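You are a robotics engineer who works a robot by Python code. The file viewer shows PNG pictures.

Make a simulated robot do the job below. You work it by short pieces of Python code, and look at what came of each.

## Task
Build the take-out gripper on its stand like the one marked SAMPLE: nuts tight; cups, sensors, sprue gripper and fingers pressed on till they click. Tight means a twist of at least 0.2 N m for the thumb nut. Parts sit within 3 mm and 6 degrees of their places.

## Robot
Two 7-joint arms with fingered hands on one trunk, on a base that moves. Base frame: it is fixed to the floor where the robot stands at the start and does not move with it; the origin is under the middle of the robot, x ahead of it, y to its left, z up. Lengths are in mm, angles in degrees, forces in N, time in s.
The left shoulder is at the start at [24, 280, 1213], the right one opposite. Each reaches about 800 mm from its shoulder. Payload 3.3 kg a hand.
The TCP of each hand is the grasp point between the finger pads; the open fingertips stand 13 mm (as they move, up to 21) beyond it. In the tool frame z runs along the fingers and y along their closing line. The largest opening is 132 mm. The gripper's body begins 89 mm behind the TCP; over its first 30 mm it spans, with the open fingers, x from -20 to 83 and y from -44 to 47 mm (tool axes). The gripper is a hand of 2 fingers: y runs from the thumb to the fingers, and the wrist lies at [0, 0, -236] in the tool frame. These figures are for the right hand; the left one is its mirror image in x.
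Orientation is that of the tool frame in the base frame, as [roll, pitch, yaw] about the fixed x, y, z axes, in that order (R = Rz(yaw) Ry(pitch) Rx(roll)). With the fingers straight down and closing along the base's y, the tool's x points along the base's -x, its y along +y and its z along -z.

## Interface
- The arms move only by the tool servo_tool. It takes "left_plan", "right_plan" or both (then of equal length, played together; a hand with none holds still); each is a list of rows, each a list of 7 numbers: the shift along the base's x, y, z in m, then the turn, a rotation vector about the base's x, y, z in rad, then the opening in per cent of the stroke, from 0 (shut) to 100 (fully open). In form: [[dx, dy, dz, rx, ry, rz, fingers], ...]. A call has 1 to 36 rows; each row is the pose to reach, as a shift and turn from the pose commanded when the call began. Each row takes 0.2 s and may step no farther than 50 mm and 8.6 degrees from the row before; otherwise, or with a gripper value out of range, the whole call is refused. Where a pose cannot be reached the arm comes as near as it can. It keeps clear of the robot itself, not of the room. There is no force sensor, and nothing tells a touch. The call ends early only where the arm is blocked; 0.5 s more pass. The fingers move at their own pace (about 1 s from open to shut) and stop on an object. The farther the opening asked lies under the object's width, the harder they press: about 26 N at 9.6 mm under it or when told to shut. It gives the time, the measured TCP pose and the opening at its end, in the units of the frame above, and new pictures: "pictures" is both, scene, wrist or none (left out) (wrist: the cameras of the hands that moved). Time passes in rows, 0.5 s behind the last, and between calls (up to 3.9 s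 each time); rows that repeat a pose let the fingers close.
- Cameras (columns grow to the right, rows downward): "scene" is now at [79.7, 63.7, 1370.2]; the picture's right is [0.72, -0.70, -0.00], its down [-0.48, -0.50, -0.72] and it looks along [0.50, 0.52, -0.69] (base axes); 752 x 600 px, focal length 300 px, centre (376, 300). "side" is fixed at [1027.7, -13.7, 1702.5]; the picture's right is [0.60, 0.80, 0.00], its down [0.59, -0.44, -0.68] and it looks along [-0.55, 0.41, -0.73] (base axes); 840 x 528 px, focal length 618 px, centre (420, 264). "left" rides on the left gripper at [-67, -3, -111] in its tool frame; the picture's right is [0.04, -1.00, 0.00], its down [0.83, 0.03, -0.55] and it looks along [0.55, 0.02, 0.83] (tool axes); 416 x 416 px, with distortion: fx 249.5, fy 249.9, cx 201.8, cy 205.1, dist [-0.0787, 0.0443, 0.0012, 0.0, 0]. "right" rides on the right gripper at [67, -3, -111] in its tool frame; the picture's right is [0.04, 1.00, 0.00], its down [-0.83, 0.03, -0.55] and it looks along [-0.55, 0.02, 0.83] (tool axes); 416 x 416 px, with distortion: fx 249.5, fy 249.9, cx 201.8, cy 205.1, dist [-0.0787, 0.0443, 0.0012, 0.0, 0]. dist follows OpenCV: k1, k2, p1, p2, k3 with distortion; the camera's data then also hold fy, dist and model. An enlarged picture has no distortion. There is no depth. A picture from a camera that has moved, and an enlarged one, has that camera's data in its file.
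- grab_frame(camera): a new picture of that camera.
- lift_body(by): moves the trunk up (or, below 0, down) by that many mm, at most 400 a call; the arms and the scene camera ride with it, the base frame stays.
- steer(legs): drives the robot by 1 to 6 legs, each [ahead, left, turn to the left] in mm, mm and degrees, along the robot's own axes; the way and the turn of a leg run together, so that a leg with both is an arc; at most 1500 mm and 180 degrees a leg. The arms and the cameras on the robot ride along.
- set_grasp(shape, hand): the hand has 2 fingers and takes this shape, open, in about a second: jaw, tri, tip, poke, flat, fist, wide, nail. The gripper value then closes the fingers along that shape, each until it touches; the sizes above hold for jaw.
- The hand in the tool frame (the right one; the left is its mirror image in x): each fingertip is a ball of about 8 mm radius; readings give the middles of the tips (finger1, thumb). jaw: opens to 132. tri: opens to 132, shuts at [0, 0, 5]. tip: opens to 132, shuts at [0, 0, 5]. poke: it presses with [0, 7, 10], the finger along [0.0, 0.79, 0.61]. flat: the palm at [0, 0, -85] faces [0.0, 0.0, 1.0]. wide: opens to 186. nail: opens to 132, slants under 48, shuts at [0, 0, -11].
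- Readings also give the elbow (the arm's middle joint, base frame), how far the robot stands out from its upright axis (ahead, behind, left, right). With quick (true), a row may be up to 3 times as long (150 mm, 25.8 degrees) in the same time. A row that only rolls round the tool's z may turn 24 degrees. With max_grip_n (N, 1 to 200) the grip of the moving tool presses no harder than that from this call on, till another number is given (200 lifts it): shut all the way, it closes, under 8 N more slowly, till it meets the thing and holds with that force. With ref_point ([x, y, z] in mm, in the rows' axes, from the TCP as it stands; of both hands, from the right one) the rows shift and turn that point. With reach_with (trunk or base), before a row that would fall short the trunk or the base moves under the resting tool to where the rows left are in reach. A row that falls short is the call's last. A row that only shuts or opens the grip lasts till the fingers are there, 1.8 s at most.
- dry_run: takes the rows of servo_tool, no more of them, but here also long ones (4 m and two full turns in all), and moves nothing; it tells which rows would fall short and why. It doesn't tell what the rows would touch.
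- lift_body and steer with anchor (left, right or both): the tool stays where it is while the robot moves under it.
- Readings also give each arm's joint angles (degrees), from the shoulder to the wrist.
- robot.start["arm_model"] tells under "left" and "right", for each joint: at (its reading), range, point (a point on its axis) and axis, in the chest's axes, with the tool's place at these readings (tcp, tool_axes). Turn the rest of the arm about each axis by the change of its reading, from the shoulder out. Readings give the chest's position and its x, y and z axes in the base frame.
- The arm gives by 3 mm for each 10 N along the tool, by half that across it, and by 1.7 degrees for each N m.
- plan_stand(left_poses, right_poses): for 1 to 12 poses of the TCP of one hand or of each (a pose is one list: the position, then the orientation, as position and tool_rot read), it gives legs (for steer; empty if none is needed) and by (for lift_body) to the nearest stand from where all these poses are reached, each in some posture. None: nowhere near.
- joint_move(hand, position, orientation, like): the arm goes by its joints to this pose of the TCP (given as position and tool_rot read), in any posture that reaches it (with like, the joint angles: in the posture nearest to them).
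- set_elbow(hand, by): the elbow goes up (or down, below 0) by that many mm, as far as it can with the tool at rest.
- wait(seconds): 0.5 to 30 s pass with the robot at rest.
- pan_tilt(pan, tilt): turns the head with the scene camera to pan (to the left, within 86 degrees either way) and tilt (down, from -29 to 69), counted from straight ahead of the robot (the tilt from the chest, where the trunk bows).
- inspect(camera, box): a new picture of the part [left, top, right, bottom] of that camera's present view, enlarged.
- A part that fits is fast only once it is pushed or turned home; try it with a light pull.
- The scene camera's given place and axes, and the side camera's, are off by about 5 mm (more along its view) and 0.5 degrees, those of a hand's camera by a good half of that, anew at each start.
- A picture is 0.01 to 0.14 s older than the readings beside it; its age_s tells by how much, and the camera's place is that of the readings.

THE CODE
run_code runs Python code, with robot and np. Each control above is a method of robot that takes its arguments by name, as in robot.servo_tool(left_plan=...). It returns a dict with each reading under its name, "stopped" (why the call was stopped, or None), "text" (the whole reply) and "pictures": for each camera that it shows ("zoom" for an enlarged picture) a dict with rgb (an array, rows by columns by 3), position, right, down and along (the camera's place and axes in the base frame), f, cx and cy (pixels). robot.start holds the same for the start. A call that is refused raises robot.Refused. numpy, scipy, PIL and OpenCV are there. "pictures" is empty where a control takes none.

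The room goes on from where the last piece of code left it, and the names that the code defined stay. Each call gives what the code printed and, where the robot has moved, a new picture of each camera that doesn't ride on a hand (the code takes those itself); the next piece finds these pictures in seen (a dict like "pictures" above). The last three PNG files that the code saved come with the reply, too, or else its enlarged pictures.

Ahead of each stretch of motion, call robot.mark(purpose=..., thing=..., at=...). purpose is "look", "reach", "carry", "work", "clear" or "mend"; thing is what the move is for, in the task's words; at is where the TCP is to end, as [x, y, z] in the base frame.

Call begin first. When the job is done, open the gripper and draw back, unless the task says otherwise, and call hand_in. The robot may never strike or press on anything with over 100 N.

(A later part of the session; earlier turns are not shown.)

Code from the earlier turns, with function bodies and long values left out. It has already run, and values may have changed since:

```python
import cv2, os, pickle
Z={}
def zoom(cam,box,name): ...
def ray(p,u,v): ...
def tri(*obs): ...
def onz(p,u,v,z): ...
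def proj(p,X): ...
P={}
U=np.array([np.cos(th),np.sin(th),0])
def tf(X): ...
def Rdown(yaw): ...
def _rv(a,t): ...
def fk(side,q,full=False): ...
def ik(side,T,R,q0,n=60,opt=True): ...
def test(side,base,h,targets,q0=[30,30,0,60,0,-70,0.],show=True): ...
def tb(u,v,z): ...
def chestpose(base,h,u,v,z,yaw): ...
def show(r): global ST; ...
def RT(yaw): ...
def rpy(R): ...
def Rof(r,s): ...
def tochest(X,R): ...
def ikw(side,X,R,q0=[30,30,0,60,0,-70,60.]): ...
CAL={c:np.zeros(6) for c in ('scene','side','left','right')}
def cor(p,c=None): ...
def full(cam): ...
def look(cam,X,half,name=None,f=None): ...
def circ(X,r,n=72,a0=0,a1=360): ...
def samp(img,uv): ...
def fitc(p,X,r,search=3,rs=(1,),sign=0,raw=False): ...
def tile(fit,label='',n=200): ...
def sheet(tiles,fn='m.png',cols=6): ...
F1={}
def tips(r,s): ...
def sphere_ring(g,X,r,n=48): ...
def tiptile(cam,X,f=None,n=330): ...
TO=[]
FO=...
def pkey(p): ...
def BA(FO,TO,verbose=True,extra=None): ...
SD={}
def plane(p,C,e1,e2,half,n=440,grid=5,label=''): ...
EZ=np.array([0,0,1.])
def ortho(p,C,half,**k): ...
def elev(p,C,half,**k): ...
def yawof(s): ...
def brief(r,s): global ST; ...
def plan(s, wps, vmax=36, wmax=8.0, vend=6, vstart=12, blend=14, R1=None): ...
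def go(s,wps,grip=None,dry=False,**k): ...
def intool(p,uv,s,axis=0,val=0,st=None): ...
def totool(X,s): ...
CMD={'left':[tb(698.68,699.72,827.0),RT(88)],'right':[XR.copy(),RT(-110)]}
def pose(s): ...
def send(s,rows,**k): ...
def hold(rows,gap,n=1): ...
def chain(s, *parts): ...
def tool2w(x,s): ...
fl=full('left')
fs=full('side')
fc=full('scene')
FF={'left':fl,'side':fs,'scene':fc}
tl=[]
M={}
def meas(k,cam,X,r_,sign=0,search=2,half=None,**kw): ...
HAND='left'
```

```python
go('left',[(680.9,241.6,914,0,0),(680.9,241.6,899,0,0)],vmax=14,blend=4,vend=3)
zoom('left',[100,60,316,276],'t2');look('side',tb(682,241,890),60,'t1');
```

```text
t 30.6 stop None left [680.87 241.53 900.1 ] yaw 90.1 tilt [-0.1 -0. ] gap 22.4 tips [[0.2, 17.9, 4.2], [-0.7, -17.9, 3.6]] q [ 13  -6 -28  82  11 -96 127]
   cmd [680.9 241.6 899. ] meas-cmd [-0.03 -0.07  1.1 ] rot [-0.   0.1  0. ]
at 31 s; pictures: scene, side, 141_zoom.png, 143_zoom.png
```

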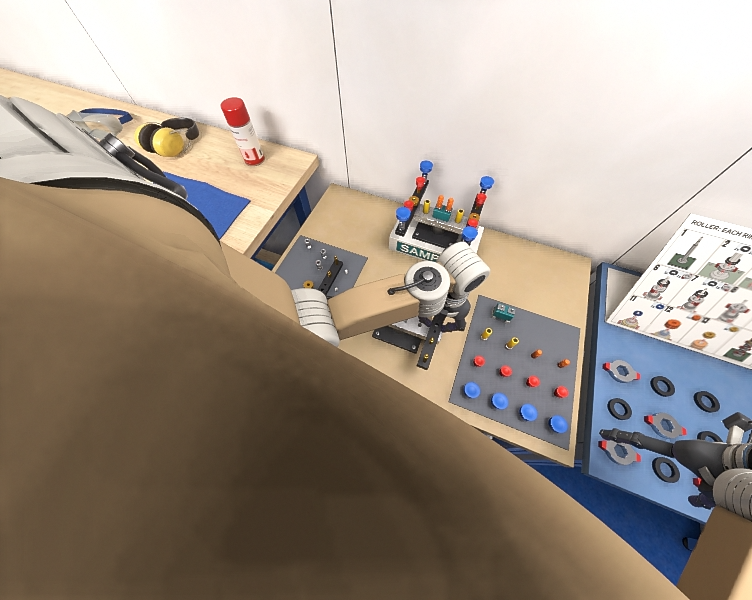

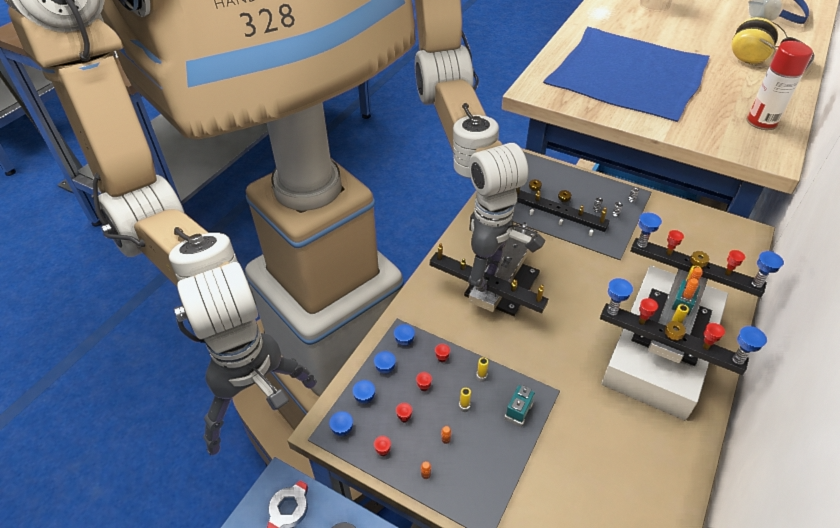

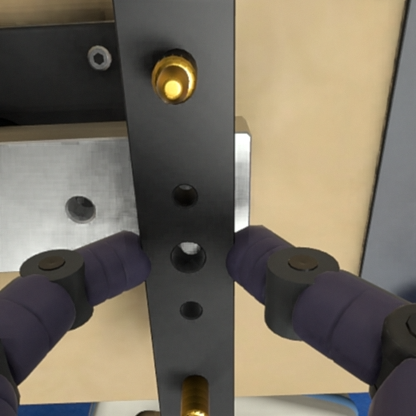

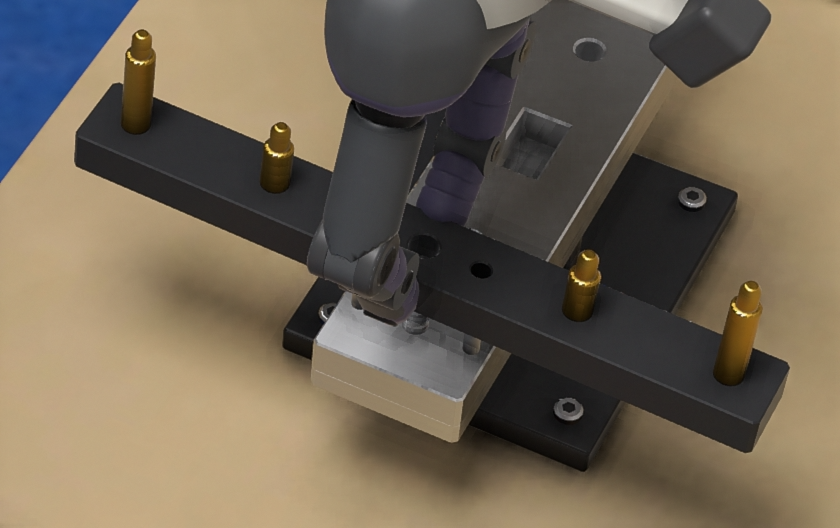

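```python
go('left',[(680.9,241.6,877.3,0,0)],vmax=6,vend=2)
zoom('left',[100,60,316,276],'t2');look('side',tb(682,241,880),60,'t1');
```

```text
t 31.6 stop None left [680.29 241.69 878.7 ] yaw 90.1 tilt [ 0.  -0.1] gap 22.4 tips [[0.2, 17.9, 4.2], [-0.7, -17.9, 3.6]] q [ 13  -6 -27  77  11 -91 126]
   cmd [680.9 241.6 877.3] meas-cmd [-0.61  0.09  1.4 ] rot [-0.1 -0.   0. ]
at 32 s; pictures: scene, side, 146_zoom.png, 148_zoom.png
```

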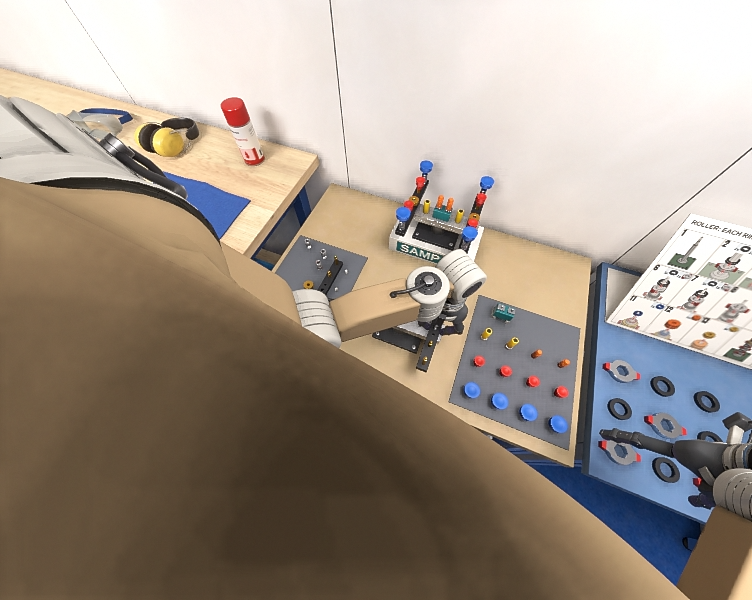

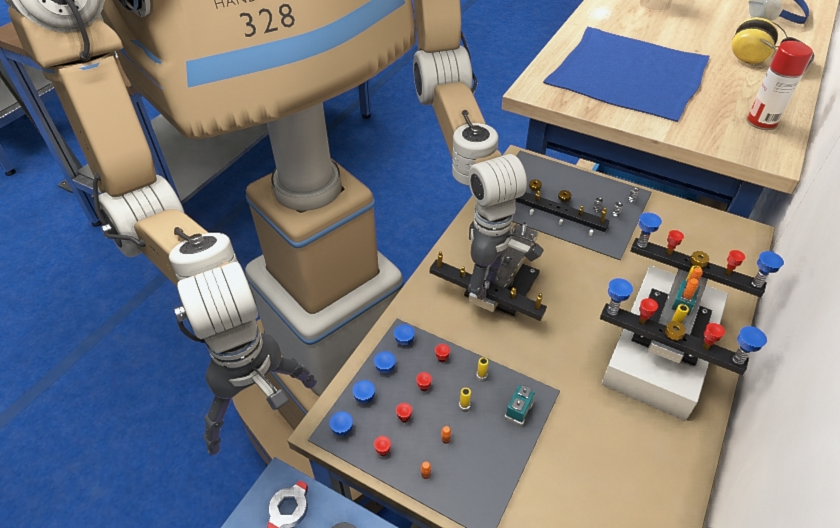

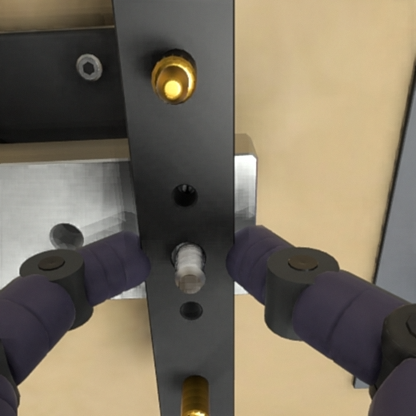

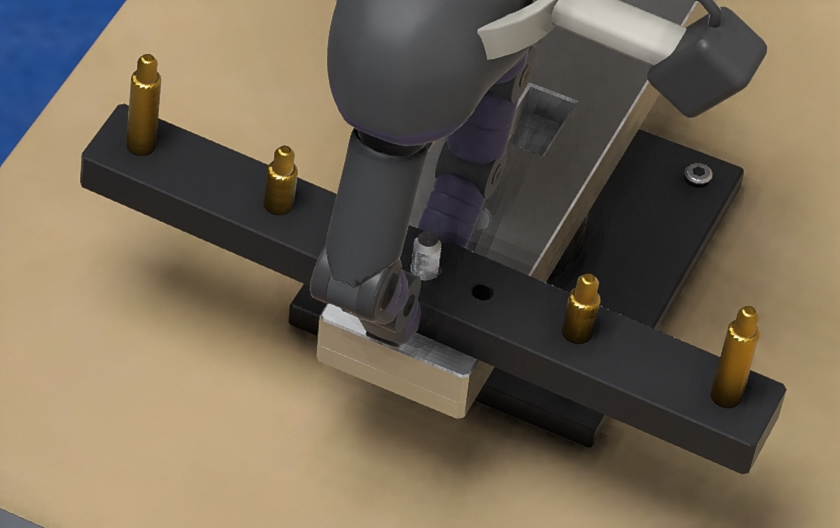

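```python
robot.mark(purpose='clear',thing='cross bar',at=list(tb(681,241.6,915)))
send('left',chain('left',('grip',40,1)))
robot.mark(purpose='reach',thing='thumb nut',at=list(tb(700,609.6,820.5)))
go('left',[(681,241.6,922,0,40),(690,430,922,35,40),(700,609.6,890,70,40),(700,609.6,840,70,40)],blend=25)
zoom('left',[100,60,316,276],'t2');look('side',tb(682,241,880),60,'t1');
```

```text
t 33.1 stop None left [680.27 239.94 878.7 ] yaw 90.1 tilt [-0.1  0.1] gap 44.2 tips [[-0.1, 29.8, 4.7], [0.2, -27.9, 3.9]] q [ 13  -6 -27  77  11 -91 126]
   cmd [680.9 241.6 877.3] meas-cmd [-0.63 -1.66  1.4 ] rot [ 0.1  0.1 -0. ]
t 36.9 stop None left [700.32 610.23 839.8 ] yaw 160.2 tilt [ 0.1 -0. ] gap 41.3 tips [[-0.5, 28.3, 5.1], [0.2, -27.9, 3.9]] q [  4   0  36  84  30 -86 114]
   cmd [700.  609.6 840. ] meas-cmd [ 0.32  0.63 -0.2 ] rot [-0.03 -0.09  0.1 ]
at 37 s; pictures: scene, side, 152_zoom.png, 154_zoom.png
```

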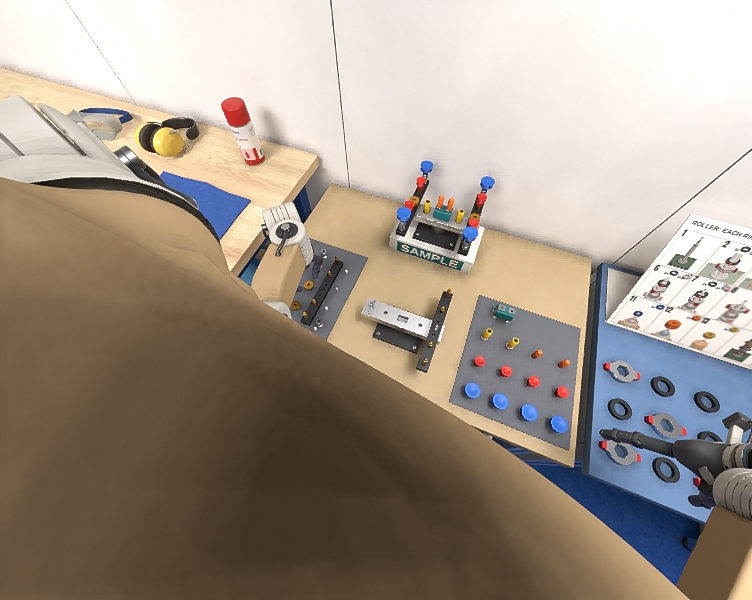

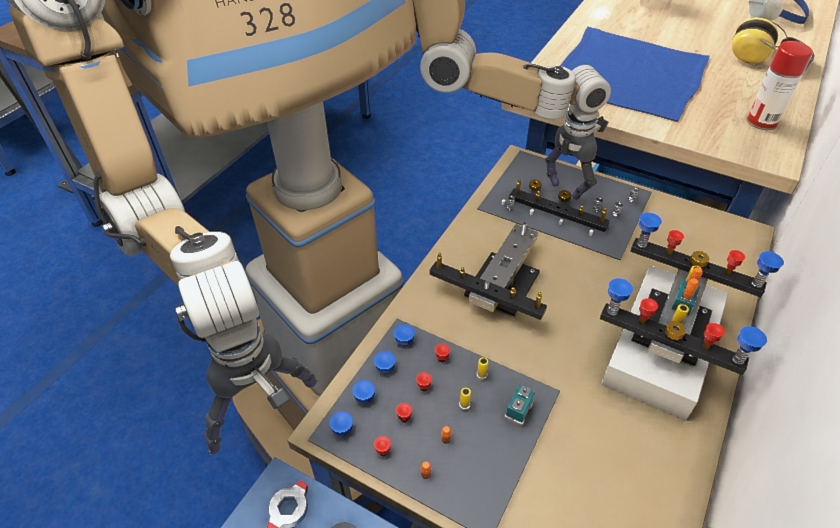

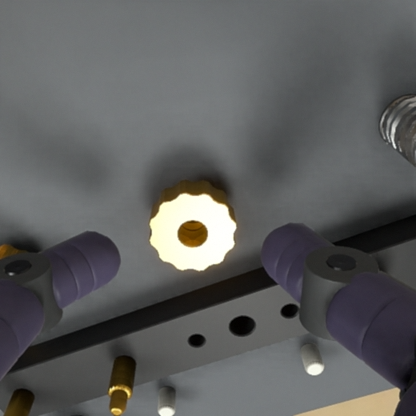

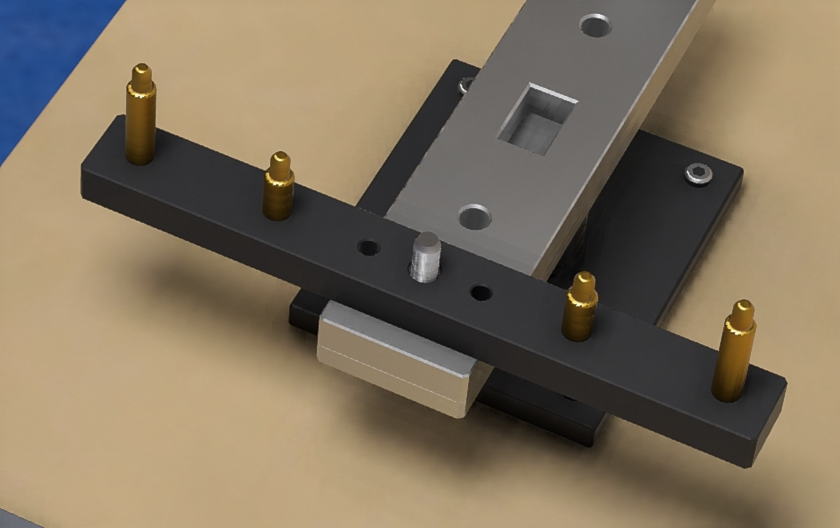

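```python
def fresh(*cams):
    global tl
    tl=[]
    for c in cams: FF[c]=full(c)
fresh('left','side','scene')
for c in ('left','side'): meas('nut2',c,P['nut2'],4.77)
meas('nut2o','left',P['nut2'],13.5)
for k,r_ in (('B_hole',4.95),('B_hf',3.35)): meas(k,'left',P[k],r_,sign=-1)
for X in tips(ST,'left'): tl.append(tiptile('left',X,FF['left'],200)[0])
sheet(tl)
```

```text
nut2 left [700.48 607.72 821.31] r 4.84 d [ 0.29 -2.42] tool [ 2.3  -0.97 18.5 ] sc 16.6
nut2 side [700.53 610.02 821.31] r 4.81 d [ 0.33 -0.12] tool [ 0.12 -0.24 18.5 ] sc 6.3
nut2o left [700.48 607.74 821.31] r 13.47 d [ 0.28 -2.4 ] tool [ 2.28 -0.96 18.5 ] sc 9.9
B_hole left [702.12 564.76 818.21] r 4.58 d [ 0.21 -2.18] tool [ 42.17 -17.06  21.62] sc 12.1
B_hf left [684.18 564.71 818.18] r 2.98 d [ 0.23 -2.18] tool [48.29 -0.19 21.62] sc 12.3
at 37 s; pictures: m.png
```

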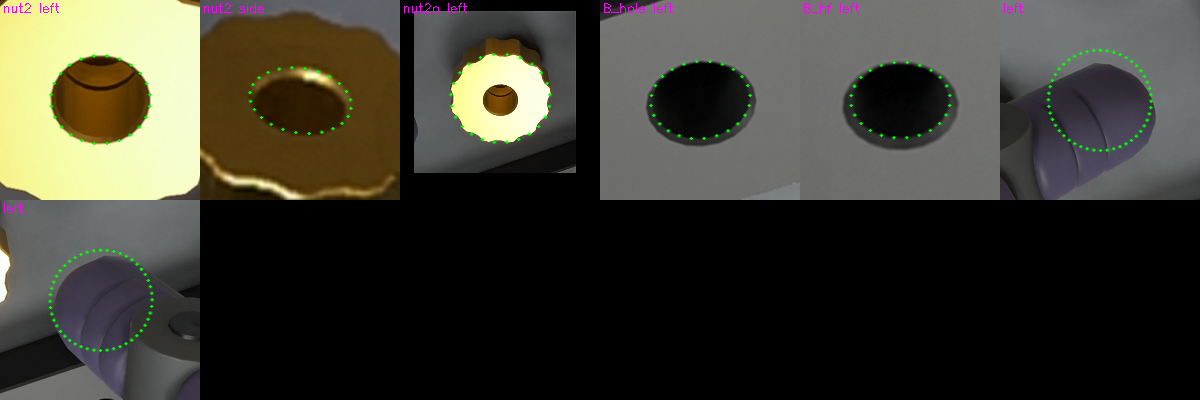

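```python
import inspect as _i
def addo(k,ft,s=0.25): FO.append((k,ft['p'],ft['uv'],s))
for k in ('nut1','nut2','B_hole'): addo(k,F1[k,'left'])
addo('studRtop',M['studRtop','left']);addo('holeL',M['holeL','left'],.4);addo('studRtop',M['studRtop','side']);addo('studRtop',M['studRtop','scene'])
addo('nut2',M['nut2','left']);addo('nut2',M['nut2','side']);addo('B_hole',M['B_hole','left'],.4);addo('B_hf',M['B_hf','left'],.4)
PN={'scene':[.5,.5,.5,.06,.06,.06],'left':[.6,.6,.6,.06,.06,.06],'right':[.6,.6,.6,.06,.06,.06]}
def BA(FO,TO,verbose=True,its=5):
    names=sorted({o[0] for o in FO});ni={k:i for i,k in enumerate(names)}
    cams=list(CAL);pk=sorted({pkey(o[1]) for o in FO+TO if o[1]['cam']!='side'});pi={k:i for i,k in enumerate(pk)}
    n0=24;n1=n0+6*len(pk)
    x=np.r_[np.concatenate([CAL[c] for c in cams]),np.zeros(6*len(pk)),np.concatenate([P[k] for k in names])]
    pri={'scene':[4,4,6,.4,.4,.4],'side':[4,4,7,.4,.4,.4],'left':[2,2,3,.25,.25,.25],'right':[2,2,3,.25,.25,.25]}
    sig=np.r_[np.concatenate([pri[c] for c in cams]),np.concatenate([PN[k[0]] for k in pk])]
    def rs(c,X,p,uv):
        g=cor(p,c);return (proj(g,X)-uv)*((X-g['position'])@g['along'])/p['f']
    for it in range(its):
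        H=np.zeros((len(x),len(x)));b=np.zeros(len(x));res=[]
        H[np.arange(n1),np.arange(n1)]=1/sig**2;b[:n1]=x[:n1]/sig**2
        for k,p,uv,s in FO+TO:
            pt=isinstance(k,str);ic=6*cams.index(p['cam'])+np.arange(6);c=x[ic].copy();own=p['cam']!='side' and (pt or p['cam']=='scene')
            if own: io=n0+6*pi[pkey(p)]+np.arange(6);c+=x[io]
            ip=n1+3*ni[k]+np.arange(3) if pt else None;X=x[ip] if pt else k
            r=rs(c,X,p,uv);res.append(r)
            Jc=np.column_stack([(rs(c+1e-3*e,X,p,uv)-r)/1e-3 for e in np.eye(6)]);J=[Jc];idx=[ic]
            if own:J.append(Jc);idx.append(io)
            if pt:J.append(np.column_stack([(rs(c,X+1e-3*e,p,uv)-r)/1e-3 for e in np.eye(3)]));idx.append(ip)
            J=np.hstack(J);idx=np.concatenate(idx);w=1/s**2/max(1,np.linalg.norm(r)/s/2)
            H[np.ix_(idx,idx)]+=w*J.T@J;b[idx]+=w*J.T@r
        H+=1e-6*np.eye(len(x));x=x-np.linalg.solve(H,b)
    sd=np.sqrt(np.diag(np.linalg.inv(H)))
    for j,c in enumerate(cams): CAL[c]=x[6*j:6*j+6].copy()
    for k in names: P[k]=x[n1+3*ni[k]:][:3].copy();SD[k]=sd[n1+3*ni[k]:][:3]
    if verbose:
        for j,c in enumerate(cams):print(c,CAL[c],sd[6*j:6*j+6])
        print('rms',np.sqrt((np.array(res)**2).mean()),'bad',[(o[0] if isinstance(o[0],str) else 'tip',o[1]['cam'],np.round(e,1).tolist()) for o,e in zip(FO+TO,res) if abs(e).max()>2.5*o[3]])
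        if verbose>1:
            for k in pk: print(k,x[n0+6*pi[k]:][:6])
BA(FO,TO,2)
for k in ('nut1','nut2','B_hole','studRtop','studLtop','holeR'):print(k,tf(P[k]),SD[k])
ft=M['nut2','left'];print(totool(onz(cor(ft['p']),*ft['uv'],P['nut2'][2]),'left'))
```

```text
scene [-0.99  1.72 -1.75 -0.12 -0.13 -0.04] [1.6  1.78 0.8  0.13 0.11 0.09]
side [-0.85 -2.11  6.8  -0.1  -0.24  0.25] [2.22 2.11 1.7  0.11 0.11 0.1 ]
left [ 0.57 -0.61  0.57  0.    0.08  0.15] [0.68 0.64 0.65 0.2  0.19 0.14]
right [-0.19 -0.2  -0.39  0.01 -0.01 -0.04] [0.83 0.71 0.85 0.24 0.23 0.21]
rms 0.2680314100088423 bad []
('left', np.float64(389.2), np.float64(909.5), np.float64(951.5)) [-0.47 -0.46 -0.15  0.01 -0.01 -0.  ]
('left', np.float64(421.6), np.float64(921.8), np.float64(961.2)) [ 0.22 -0.41  0.09  0.01  0.   -0.  ]
('left', np.float64(427.2), np.float64(924.5), np.float64(1061.8)) [ 0.61  0.19 -0.06 -0.01  0.03  0.01]
('left', np.float64(574.3), np.float64(550.0), np.float64(1029.7)) [-0.09  0.11 -0.19 -0.   -0.01  0.  ]
('right', np.float64(629.5), np.float64(72.7), np.float64(1069.7)) [0. 0. 0. 0. 0. 0.]
('scene', np.float64(79.7), np.float64(63.7), np.float64(1370.2)) [-0.15 -0.18 -0.05  0.04 -0.03 -0.  ]
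('scene', np.float64(234.8), np.float64(399.8), np.float64(1545.9)) [ 0.12 -0.01  0.04  0.    0.02 -0.01]
('scene', np.float64(235.8), np.float64(398.0), np.float64(1545.6)) [-0.07  0.05  0.01 -0.01 -0.01  0.  ]
('scene', np.float64(244.8), np.float64(420.6), np.float64(1570.3)) [ 0.07  0.17 -0.01 -0.04  0.02  0.01]
nut1 [630.92 612.72 822.11] [0.56 0.52 0.76]
nut2 [700.57 609.32 822.06] [0.48 0.48 0.71]
B_hole [702.2  566.16 818.93] [0.5  0.54 0.74]
studRtop [682.33 241.24 892.66] [0.5  0.5  0.72]
studLtop [681.95 408.72 892.54] [0.6  0.73 0.97]
holeR [682.46 279.07 864.99] [0.64 0.66 0.98]
[ 1.53 -1.07 17.74]
at 37 s; pictures: none, as the robot has not moved
```

```python
send('left',chain('left',('go',[(700.5,608.2,830,0,38),(700.5,608.2,820.8,0,38)],dict(vmax=12,blend=3)),('grip',0,2)))
fresh('left','side')
X=tool2w((0,0,-1.5),'left');meas('nutin','left',X,4.8);meas('nutino','left',X,13.5);meas('nutin','side',X,4.8)
tl.append(cv2.resize(look('left',X,35,f=FF['left'])['rgb'],(200,200)))
sheet(tl)
```

```text
t 39.7 stop None left [701.28 609.69 820.9 ] yaw 160.1 tilt [ 0.1 -0. ] gap 23.0 tips [[-0.4, 19.5, 4.8], [0.3, -18.1, 4.1]] q [  6  -1  39  79  28 -81 113]
   cmd [700.5 608.2 820.8] meas-cmd [0.78 1.49 0.1 ] rot [-0.03 -0.09  0.  ]
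nutin left [700.47 607.21 822.4 ] r 4.88 d [-0.81 -2.48] tool [ 2.6  -0.09 -1.5 ] sc 16.5
nutino left [700.53 607.5  822.4 ] r 13.32 d [-0.75 -2.19] tool [ 2.32 -0.04 -1.5 ] sc 9.3
nutin side [700.16 609.98 822.4 ] r 4.78 d [-1.12  0.29] tool [ 0.11  1.15 -1.5 ] sc 6.6
at 40 s; pictures: scene, side, m.png
```

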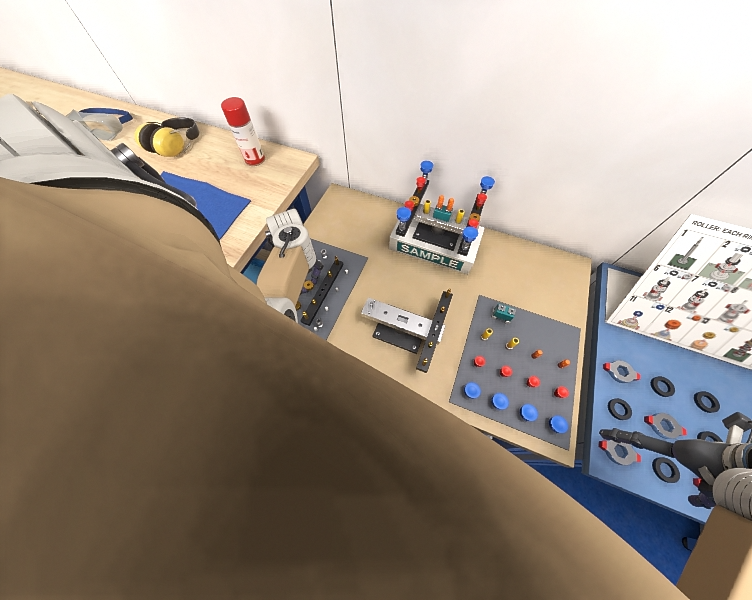

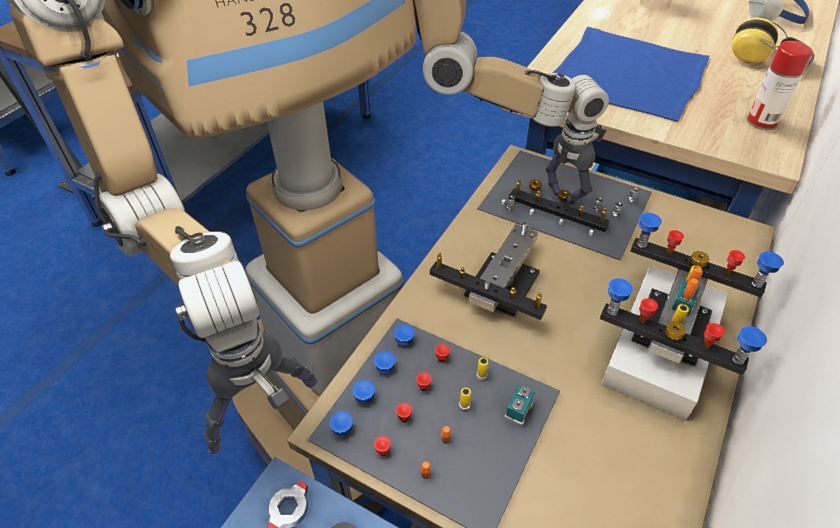

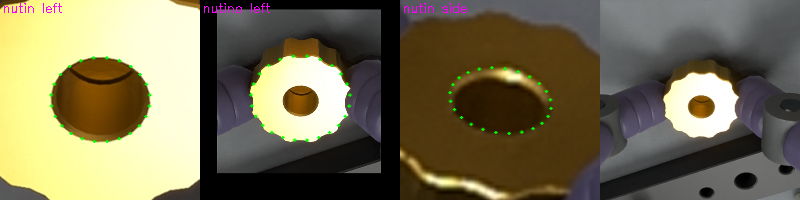

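```python
robot.mark(purpose='carry',thing='thumb nut',at=list(tb(682,241.4,903)))
go('left',[(700.5,608.2,890,0,0),(690,500,925,-12,0),(681,300,925,-33,0),(681.0,242.3,925,-35,0),(681.0,242.3,914,-35,0)],blend=22)
fresh('left','side','scene')
X=tool2w((1.3,0,-3.3),'left')
for c in ('left','side','scene'): meas('nutin',c,X,4.8)
for k,du in (('Rhb',18),('Rhf',-18)):
    P[k]=P['studRtop']+du*U-14*EZ
    for c in ('left','side','scene'): meas(k,c,P[k],3.3)
sheet(tl)
look('left',X,45,'t2');look('side',X-10*EZ,30,'t1');sheet([Z['t2']['rgb'],cv2.resize(Z['t1']['rgb'],(662,416))],'m2.png')
```

```text
t 43.8 stop None left [680.86 242.96 913.9 ] yaw 125.0 tilt [-0.3  0.1] gap 22.9 tips [[-0.7, 17.4, 4.8], [0.3, -18.1, 4.1]] q [ 15  -5 -32  84  24 -99 153]
   cmd [681.  242.3 914. ] meas-cmd [-0.14  0.66 -0.1 ] rot [ 0.13  0.34 -0.1 ]
nutin left [681.3  244.44 917.2 ] r 4.82 d [1.49 2.23] tool [-1.2   0.97 -3.3 ] sc 13.4
nutin side [680.35 242.58 917.2 ] r 4.07 d [0.54 0.37] tool [ 0.64 -0.01 -3.3 ] sc 4.7
nutin scene [680.14 243.51 917.2 ] r 4.71 d [0.33 1.3 ] tool [ 0.29  0.88 -3.3 ] sc 11.9
Rhb left [700.96 242.02 878.66] r 3.09 d [0.63 0.78] tool [-16.05 -12.48  35.12] sc 4.9
Rhb side [700.39 241.85 878.66] r 3.09 d [0.06 0.6 ] tool [-15.49 -12.31  35.12] sc 5.3
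Rhb scene [698.8  242.09 878.66] r 5.0 d [-1.53  0.85] tool [-14.32 -11.19  35.13] sc 11.9
Rhf left [666.33 239.92 878.66] r 3.0 d [ 2.   -1.32] tool [13.53  5.65 35.31] sc 3.7
Rhf side [664.36 241.25 878.66] r 2.76 d [0.03 0.01] tool [14.38  7.87 35.33] sc 5.4
Rhf scene [664.54 241.36 878.66] r 3.27 d [0.21 0.12] tool [14.16  7.86 35.33] sc 7.4
at 44 s; pictures: scene, side, m.png, m2.png
```

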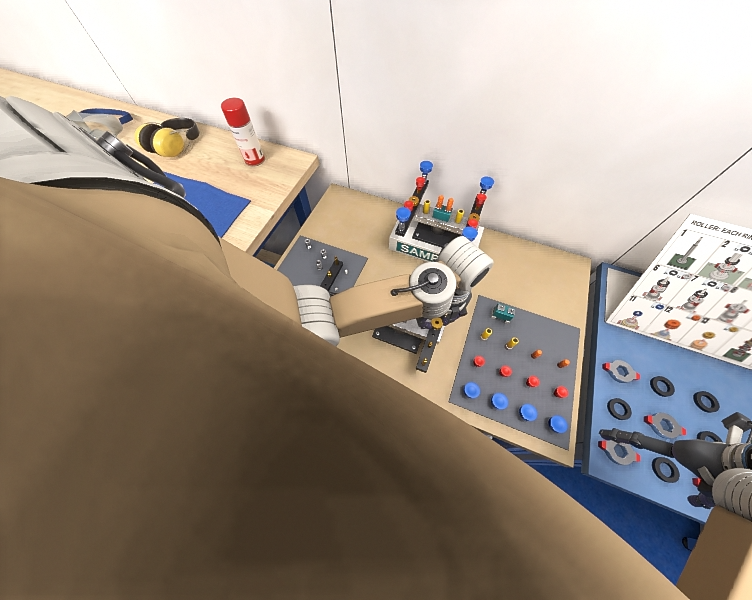

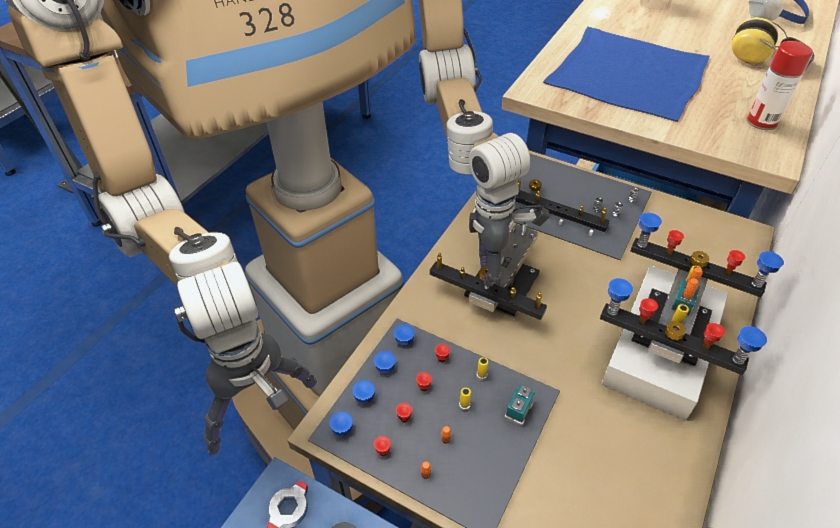

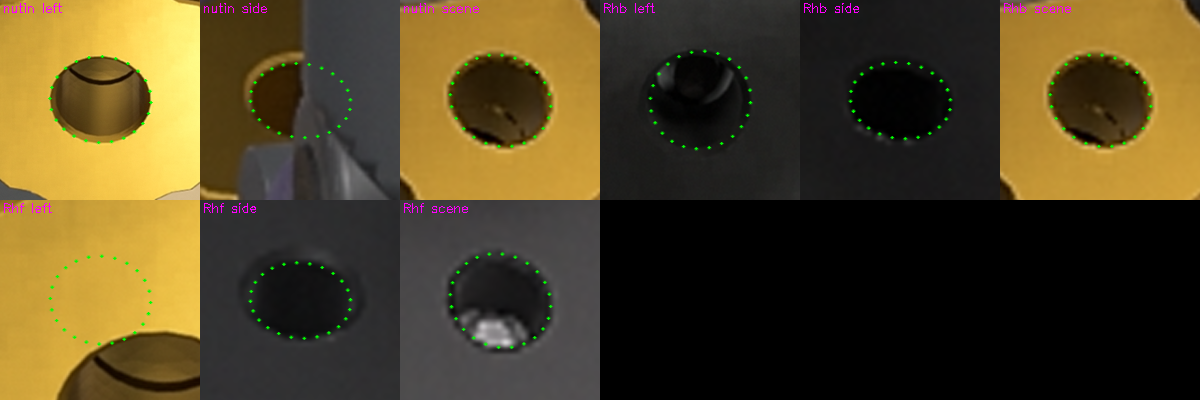

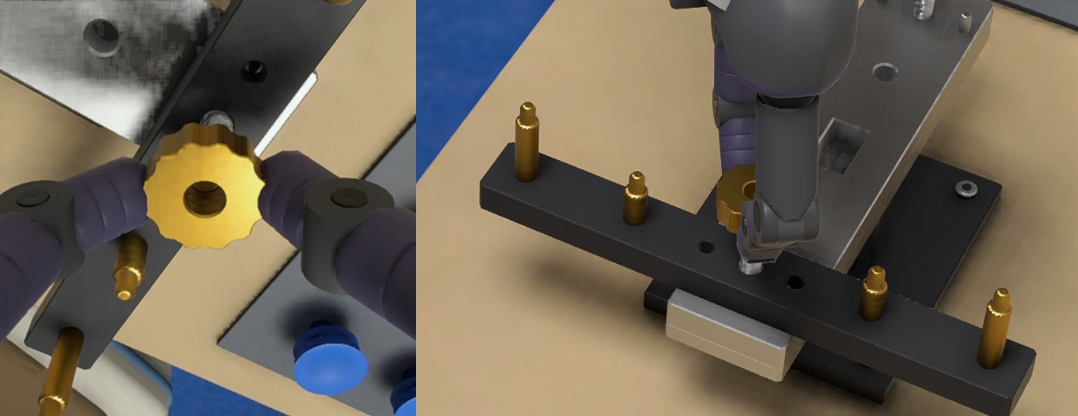

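```python
go('left',[(682.9,239.9,911,0,0),(682.9,239.9,903,0,0)],vmax=4,vend=2,blend=1)
def nutcheck(z=-3):
    fresh('left','scene','side')
    X=tool2w((-1,1,z),'left')
    for c in ('left','scene','side'): meas('nutin',c,X,4.8)
    Xn,e=tri(*[(cor(M['nutin',c]['p']),*M['nutin',c]['uv']) for c in ('left','scene')]);print('nut',tf(Xn),e)
    look('left',X,45,'t2');tl.append(cv2.resize(Z['t2']['rgb'],(200,200)));sheet(tl)
nutcheck()
```

```text
t 44.9 stop None left [683.47 240.48 904.5 ] yaw 125.0 tilt [-0.3  0.1] gap 22.9 tips [[-0.7, 17.4, 4.8], [0.3, -18.1, 4.1]] q [ 15  -6 -31  80  24 -96 153]
   cmd [682.9 239.9 903. ] meas-cmd [0.57 0.58 1.5 ] rot [ 0.13  0.34 -0.1 ]
nutin left [684.24 240.58 907.5 ] r 4.76 d [ 0.5  -1.29] tool [-0.68 -0.34 -3.01] sc 13.7
nutin scene [682.79 241.38 907.5 ] r 4.72 d [-0.94 -0.48] tool [ 0.05  1.14 -3.  ] sc 12.0
nutin side [682.57 240.6  907.5 ] r 4.19 d [-1.16 -1.27] tool [ 0.68  0.63 -3.  ] sc 3.9
nut [683.53 240.79 906.36] [0.57, 0.57]
at 45 s; pictures: scene, side, m.png
```

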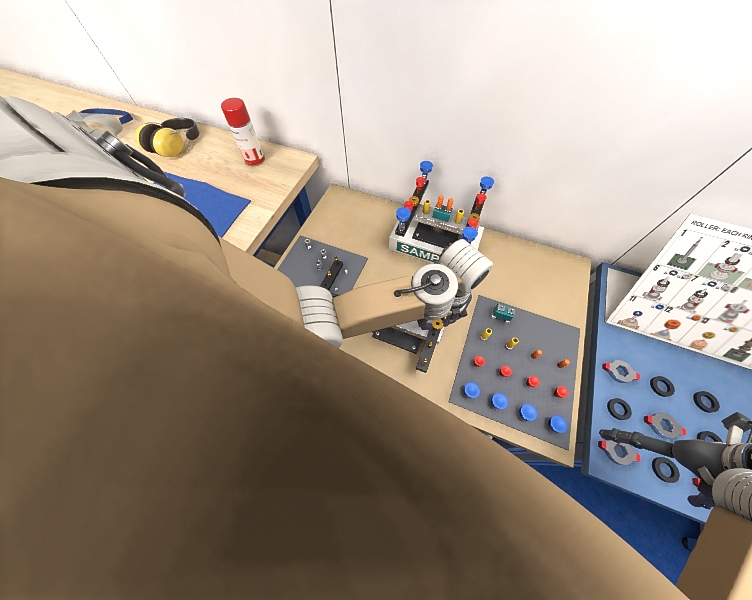

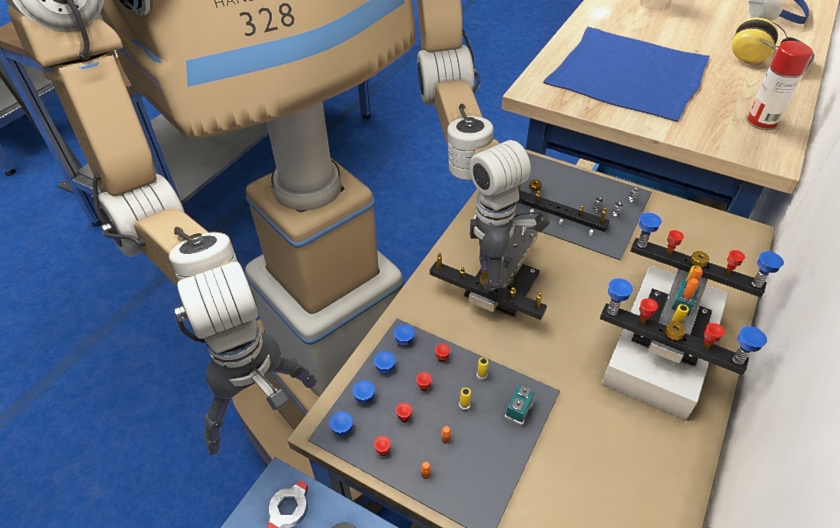

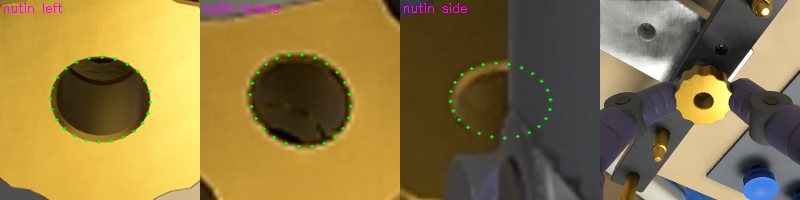

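```python
robot.mark(purpose='work',thing='thumb nut',at=list(tb(682.3,241,893)))
go('left',[(682.3,240.5,900.5,0,0)],vmax=2,vend=2)
nutcheck()
```

```text
t 45.6 stop None left [681.99 239.61 899.7 ] yaw 125.2 tilt [-0.3  0. ] gap 22.9 tips [[-0.7, 17.4, 4.8], [0.3, -18.1, 4.1]] q [ 15  -6 -31  80  24 -96 152]
   cmd [682.3 240.5 900.5] meas-cmd [-0.31 -0.89 -0.8 ] rot [0.05 0.28 0.1 ]
nutin left [682.93 240.47 902.7 ] r 4.84 d [ 0.69 -0.53] tool [-1.25  0.17 -3.  ] sc 13.7
nutin scene [682.66 241.7  902.7 ] r 4.69 d [0.42 0.7 ] tool [-1.75  1.33 -3.  ] sc 11.6
nutin side [681.28 242.57 902.7 ] r 4.37 d [-0.96  1.57] tool [-1.13  2.84 -2.99] sc 4.0
nut [682.85 241.11 902.75] [0.62, 0.62]
at 46 s; pictures: scene, side, m.png
```

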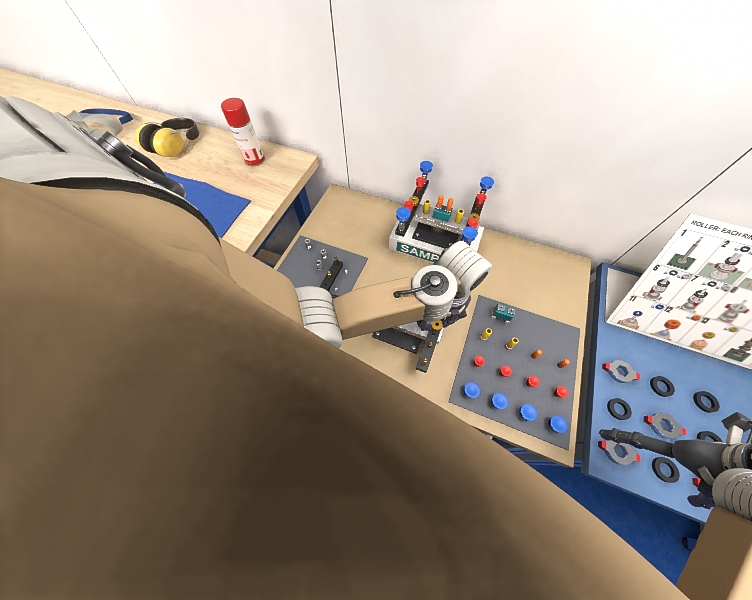

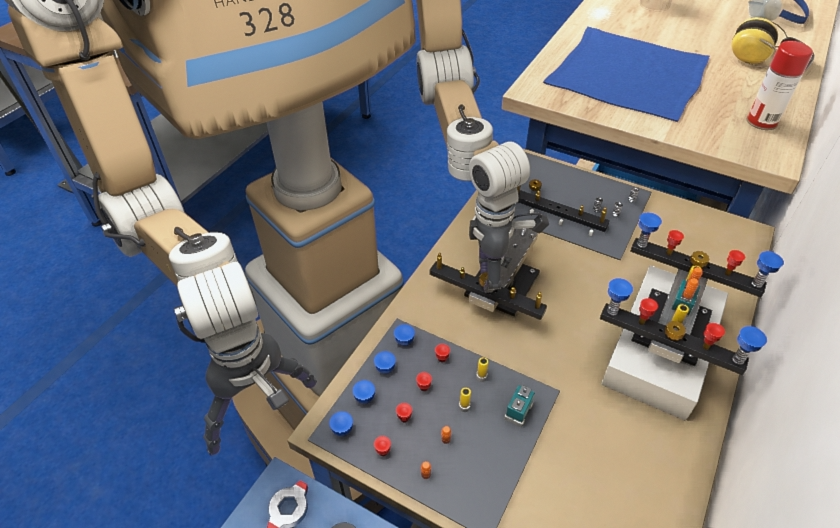

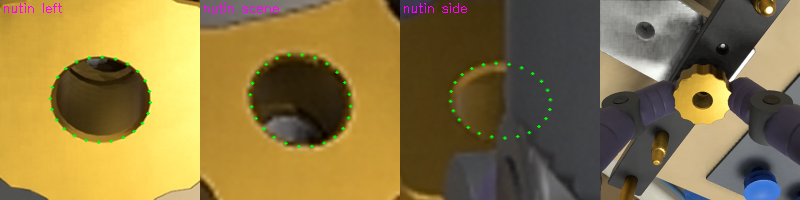

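```python
def rollrows(ang,dz,gap,step=23.5,start=(0,0,0,0)):
    n=int(np.ceil(abs(ang)/step));rows=[]
    for i in range(1,n+1):
        a=np.radians(start[3]+ang*i/n)
        rows.append([start[0]/1000,start[1]/1000,(start[2]+dz*i/n)/1000,0,0,a,gap/1.32])
    return rows
rows=[[0,0,-0.002,0,0,0,0]]+rollrows(-305,-1.0,0,start=(0,0,-2,0))
try: r=send('left',rows)
except robot.Refused as ex: print('refused',ex)
else:
    print(r['text'].split('left joints')[1][:80]);nutcheck()
```

```text
t 48.9 stop None left [683.44 240.17 897.  ] yaw 179.8 tilt [-0.3 -0.2] gap 22.5 tips [[-0.7, 17.4, 4.8], [0.9, -19.7, 3.6]] q [ 22  -8 -10  68 -69 -93 -79]
   cmd [682.3 240.5 897.5] meas-cmd [ 1.14 -0.33 -0.5 ] rot [-0.2  0.3 -0.3]
 allow a turn about the tool's z of: [110.0, -250.0]
trunk travel left (down, up
nutin left [684.01 238.44 900.  ] r 4.84 d [ 1.55 -2.74] tool [ 1.74 -0.56 -3.  ] sc 14.2
nutin scene [680.39 243.14 900.  ] r 4.96 d [-2.07  1.96] tool [-2.95  3.07 -3.  ] sc 4.4
nutin side [682.67 241.16 900.  ] r 4.67 d [ 0.21 -0.02] tool [-0.98  0.79 -3.  ] sc 5.0
nut [682.19 241.46 901.2 ] [2.72, 2.72]
at 49 s; pictures: scene, side, m.png
```

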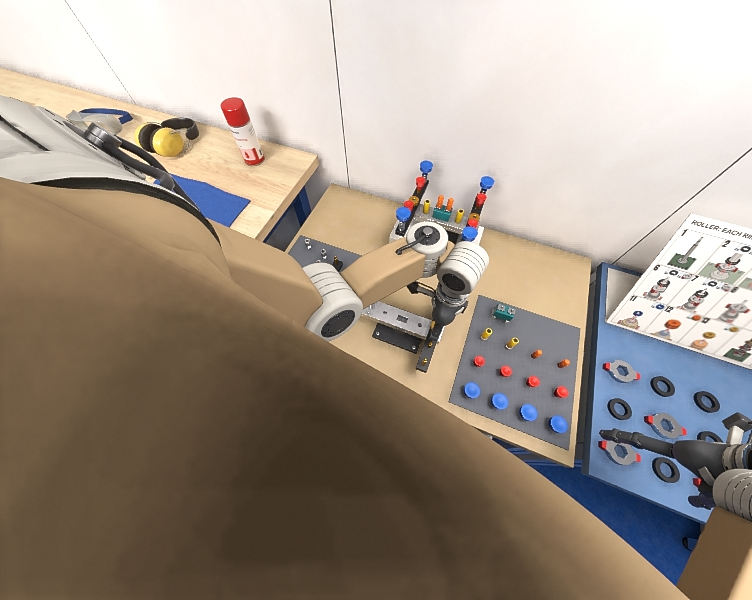

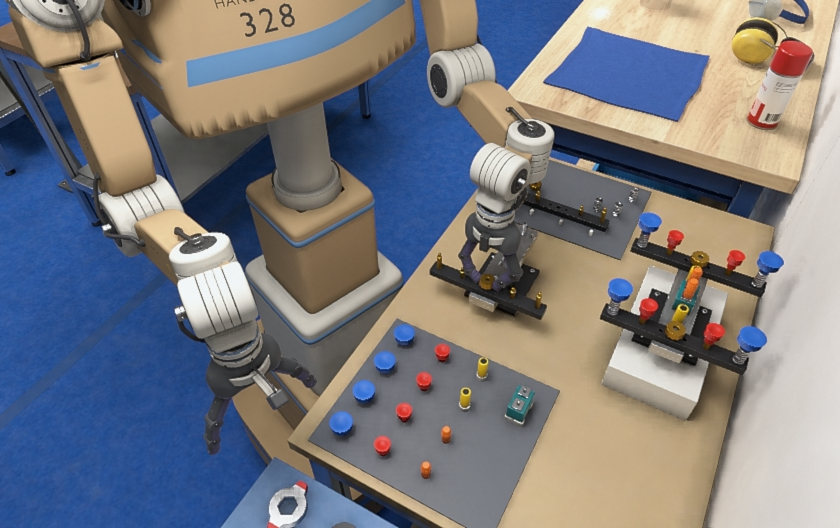

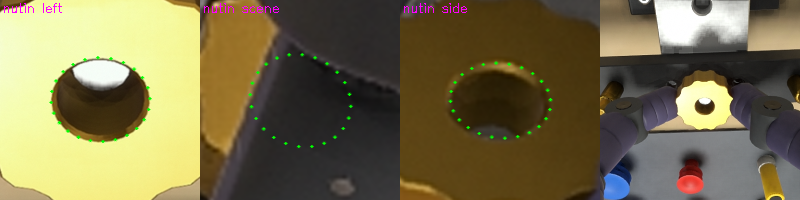

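```python
fresh('left','scene','side')
SO=tb(985.4,325.2,0)
for k,X,r_ in [('SnutR',tb(985.6,241.8,953.5),4.8),('SnutL',tb(985.2,408.8,953.5),4.8),('ShbR',tb(1003.6,241.8,936),3.2),('ShbL',tb(1003.2,408.8,936),3.2)]:
    o=[]
    for c in ('side','scene'):
        ft=meas(k,c,X,r_,search=3);o.append((cor(ft['p']),*ft['uv']))
    Xn,e=tri(*o);print('  =>',k,tf(Xn),e);P[k]=Xn
X=tb(682.33,241.24,890)
t2=[elev(look('side',X,20,f=FF['side']),X,22,label='mine'),elev(look('side',P['SnutR']-10*EZ,20,f=FF['side']),P['SnutR']-10*EZ,22,label='sample'),cv2.resize(look('left',X+10*EZ,20,f=FF['left'])['rgb'],(440,440))]
sheet(tl,cols=4);sheet(t2,'m2.png')
```

```text
SnutR side [986.72 243.56 953.5 ] r 4.38 d [1.12 1.76] tool [  -4.26 -302.97  -58.1 ] sc 8.7
SnutR scene [987.84 241.47 953.5 ] r 4.39 d [ 2.24 -0.33] tool [  -2.17 -304.09  -58.1 ] sc 9.6
  => SnutR [986.41 241.71 955.21] [0.29, 0.29]
SnutL side [986.7  412.16 953.5 ] r 4.66 d [1.5  3.36] tool [-172.86 -302.36  -58.69] sc 7.4
SnutL scene [987.5  409.34 953.5 ] r 4.33 d [2.3  0.54] tool [-170.04 -303.17  -58.68] sc 9.6
  => SnutL [986.23 409.29 955.39] [0.57, 0.57]
ShbR side [1004.88  244.15  936.  ] r 2.89 d [1.28 2.35] tool [  -4.97 -321.22  -40.7 ] sc 6.1
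ShbR scene [1005.87  240.74  936.  ] r 4.52 d [ 2.27 -1.06] tool [  -1.57 -322.22  -40.69] sc 9.6
  => ShbR [1004.19  241.24  938.44] [0.71, 0.71]
ShbL side [1004.5   412.18  936.  ] r 2.84 d [1.3  3.38] tool [-172.99 -320.25  -41.28] sc 5.9
ShbL scene [1005.53  413.57  936.  ] r 4.44 d [2.33 4.77] tool [-174.39 -321.27  -41.29] sc 9.6
  => ShbL [1004.89  413.14  935.88] [0.65, 0.65]
at 49 s; pictures: m.png, m2.png
```

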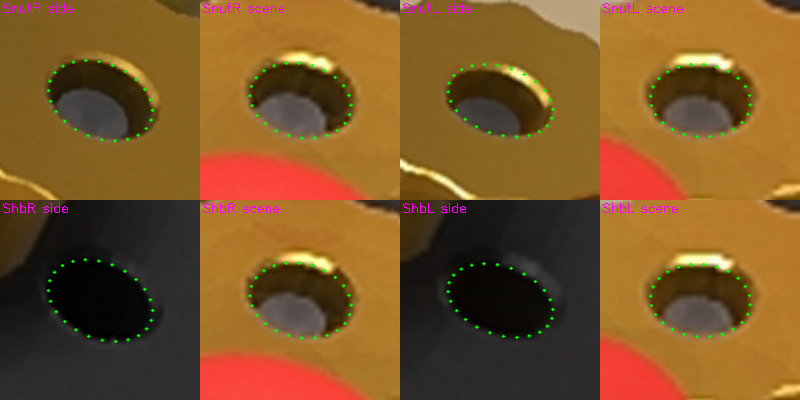

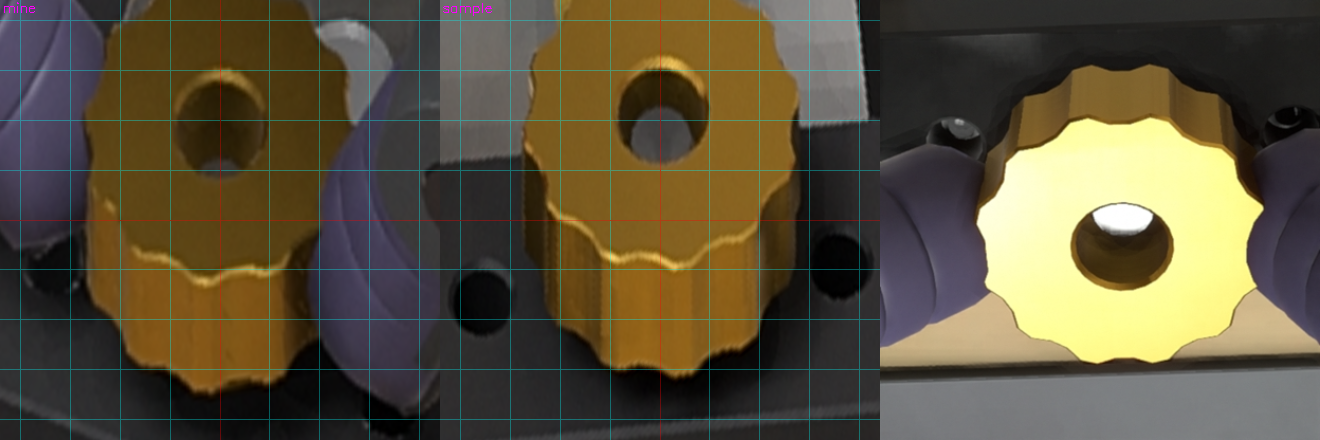

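```python
def rollto(s,d,ang,gap,base=None,step=23.5):
    # rows that roll by ang while the TCP drifts by d (u,v,z), from the row 'base'
    b=np.zeros(7) if base is None else np.array(base);n=int(np.ceil(abs(ang)/step));rows=[]
    for i in range(1,n+1):
        rows.append(np.r_[b[:3]+tb(*d)/1000*i/n,0,0,b[5]+np.radians(ang)*i/n,gap/1.32])
    return rows
def stroke(s,start,end,back,fwd):
    c=tf(CMD[s][0]);rows=hold([],38)
    rows+=rollto(s,np.array(start)-c,back,38,rows[-1]);rows=hold(rows,0)
    rows+=rollto(s,np.array(end)-np.array(start),-fwd,0,rows[-1])
    return send(s,rows)
def nutz(stud):
    fresh('left','side');X=stud.copy();X[2]=tf(CMD['left'][0])[2]+2.5
    ft=meas('nut','side',X,4.75,search=2.5);o,d=ray(cor(ft['p']),*ft['uv']);h=(stud-o)[:2]@d[:2]/(d[:2]@d[:2]);z=(o+h*d)[2]
    print('nut top z %.2f, over the stud top %.2f'%(z,z-stud[2]));X[2]=z
    meas('nut','left',X,4.8,search=3)
    sheet([elev(look('side',X-8*EZ,20,f=FF['side']),X-10*EZ,22),cv2.resize(look('left',X,22,f=FF['left'])['rgb'],(440,440)),np.vstack([cv2.resize(t,(220,220)) for t in tl[:2]])]);return z
stroke('left',(683.0,241.2,897.5),(682.8,239.4,896.0),305,305);z=nutz(P['studRtop'])
```

```text
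t 56.7 stop None left [683.42 241.6  896.9 ] yaw 179.9 tilt [-0.1  0.2] gap 24.2 tips [[-0.6, 18.2, 3.7], [0.2, -17.5, 4.1]] q [ 23  -7 -12  67 -70 -92 -77]
   cmd [682.8 239.4 896. ] meas-cmd [0.62 2.2  0.9 ] rot [ 0.2  0.1 -0.2]
nut side [682.46 240.78 898.5 ] r 4.3 d [ 0.13 -0.47] tool [ 0.82  0.97 -1.6 ] sc 5.7
nut top z 897.96, over the stud top 5.30
nut left [682.49 238.37 897.96] r 4.77 d [ 0.16 -2.87] tool [ 3.22  0.93 -1.07] sc 13.8
at 57 s; pictures: scene, side, m.png
```

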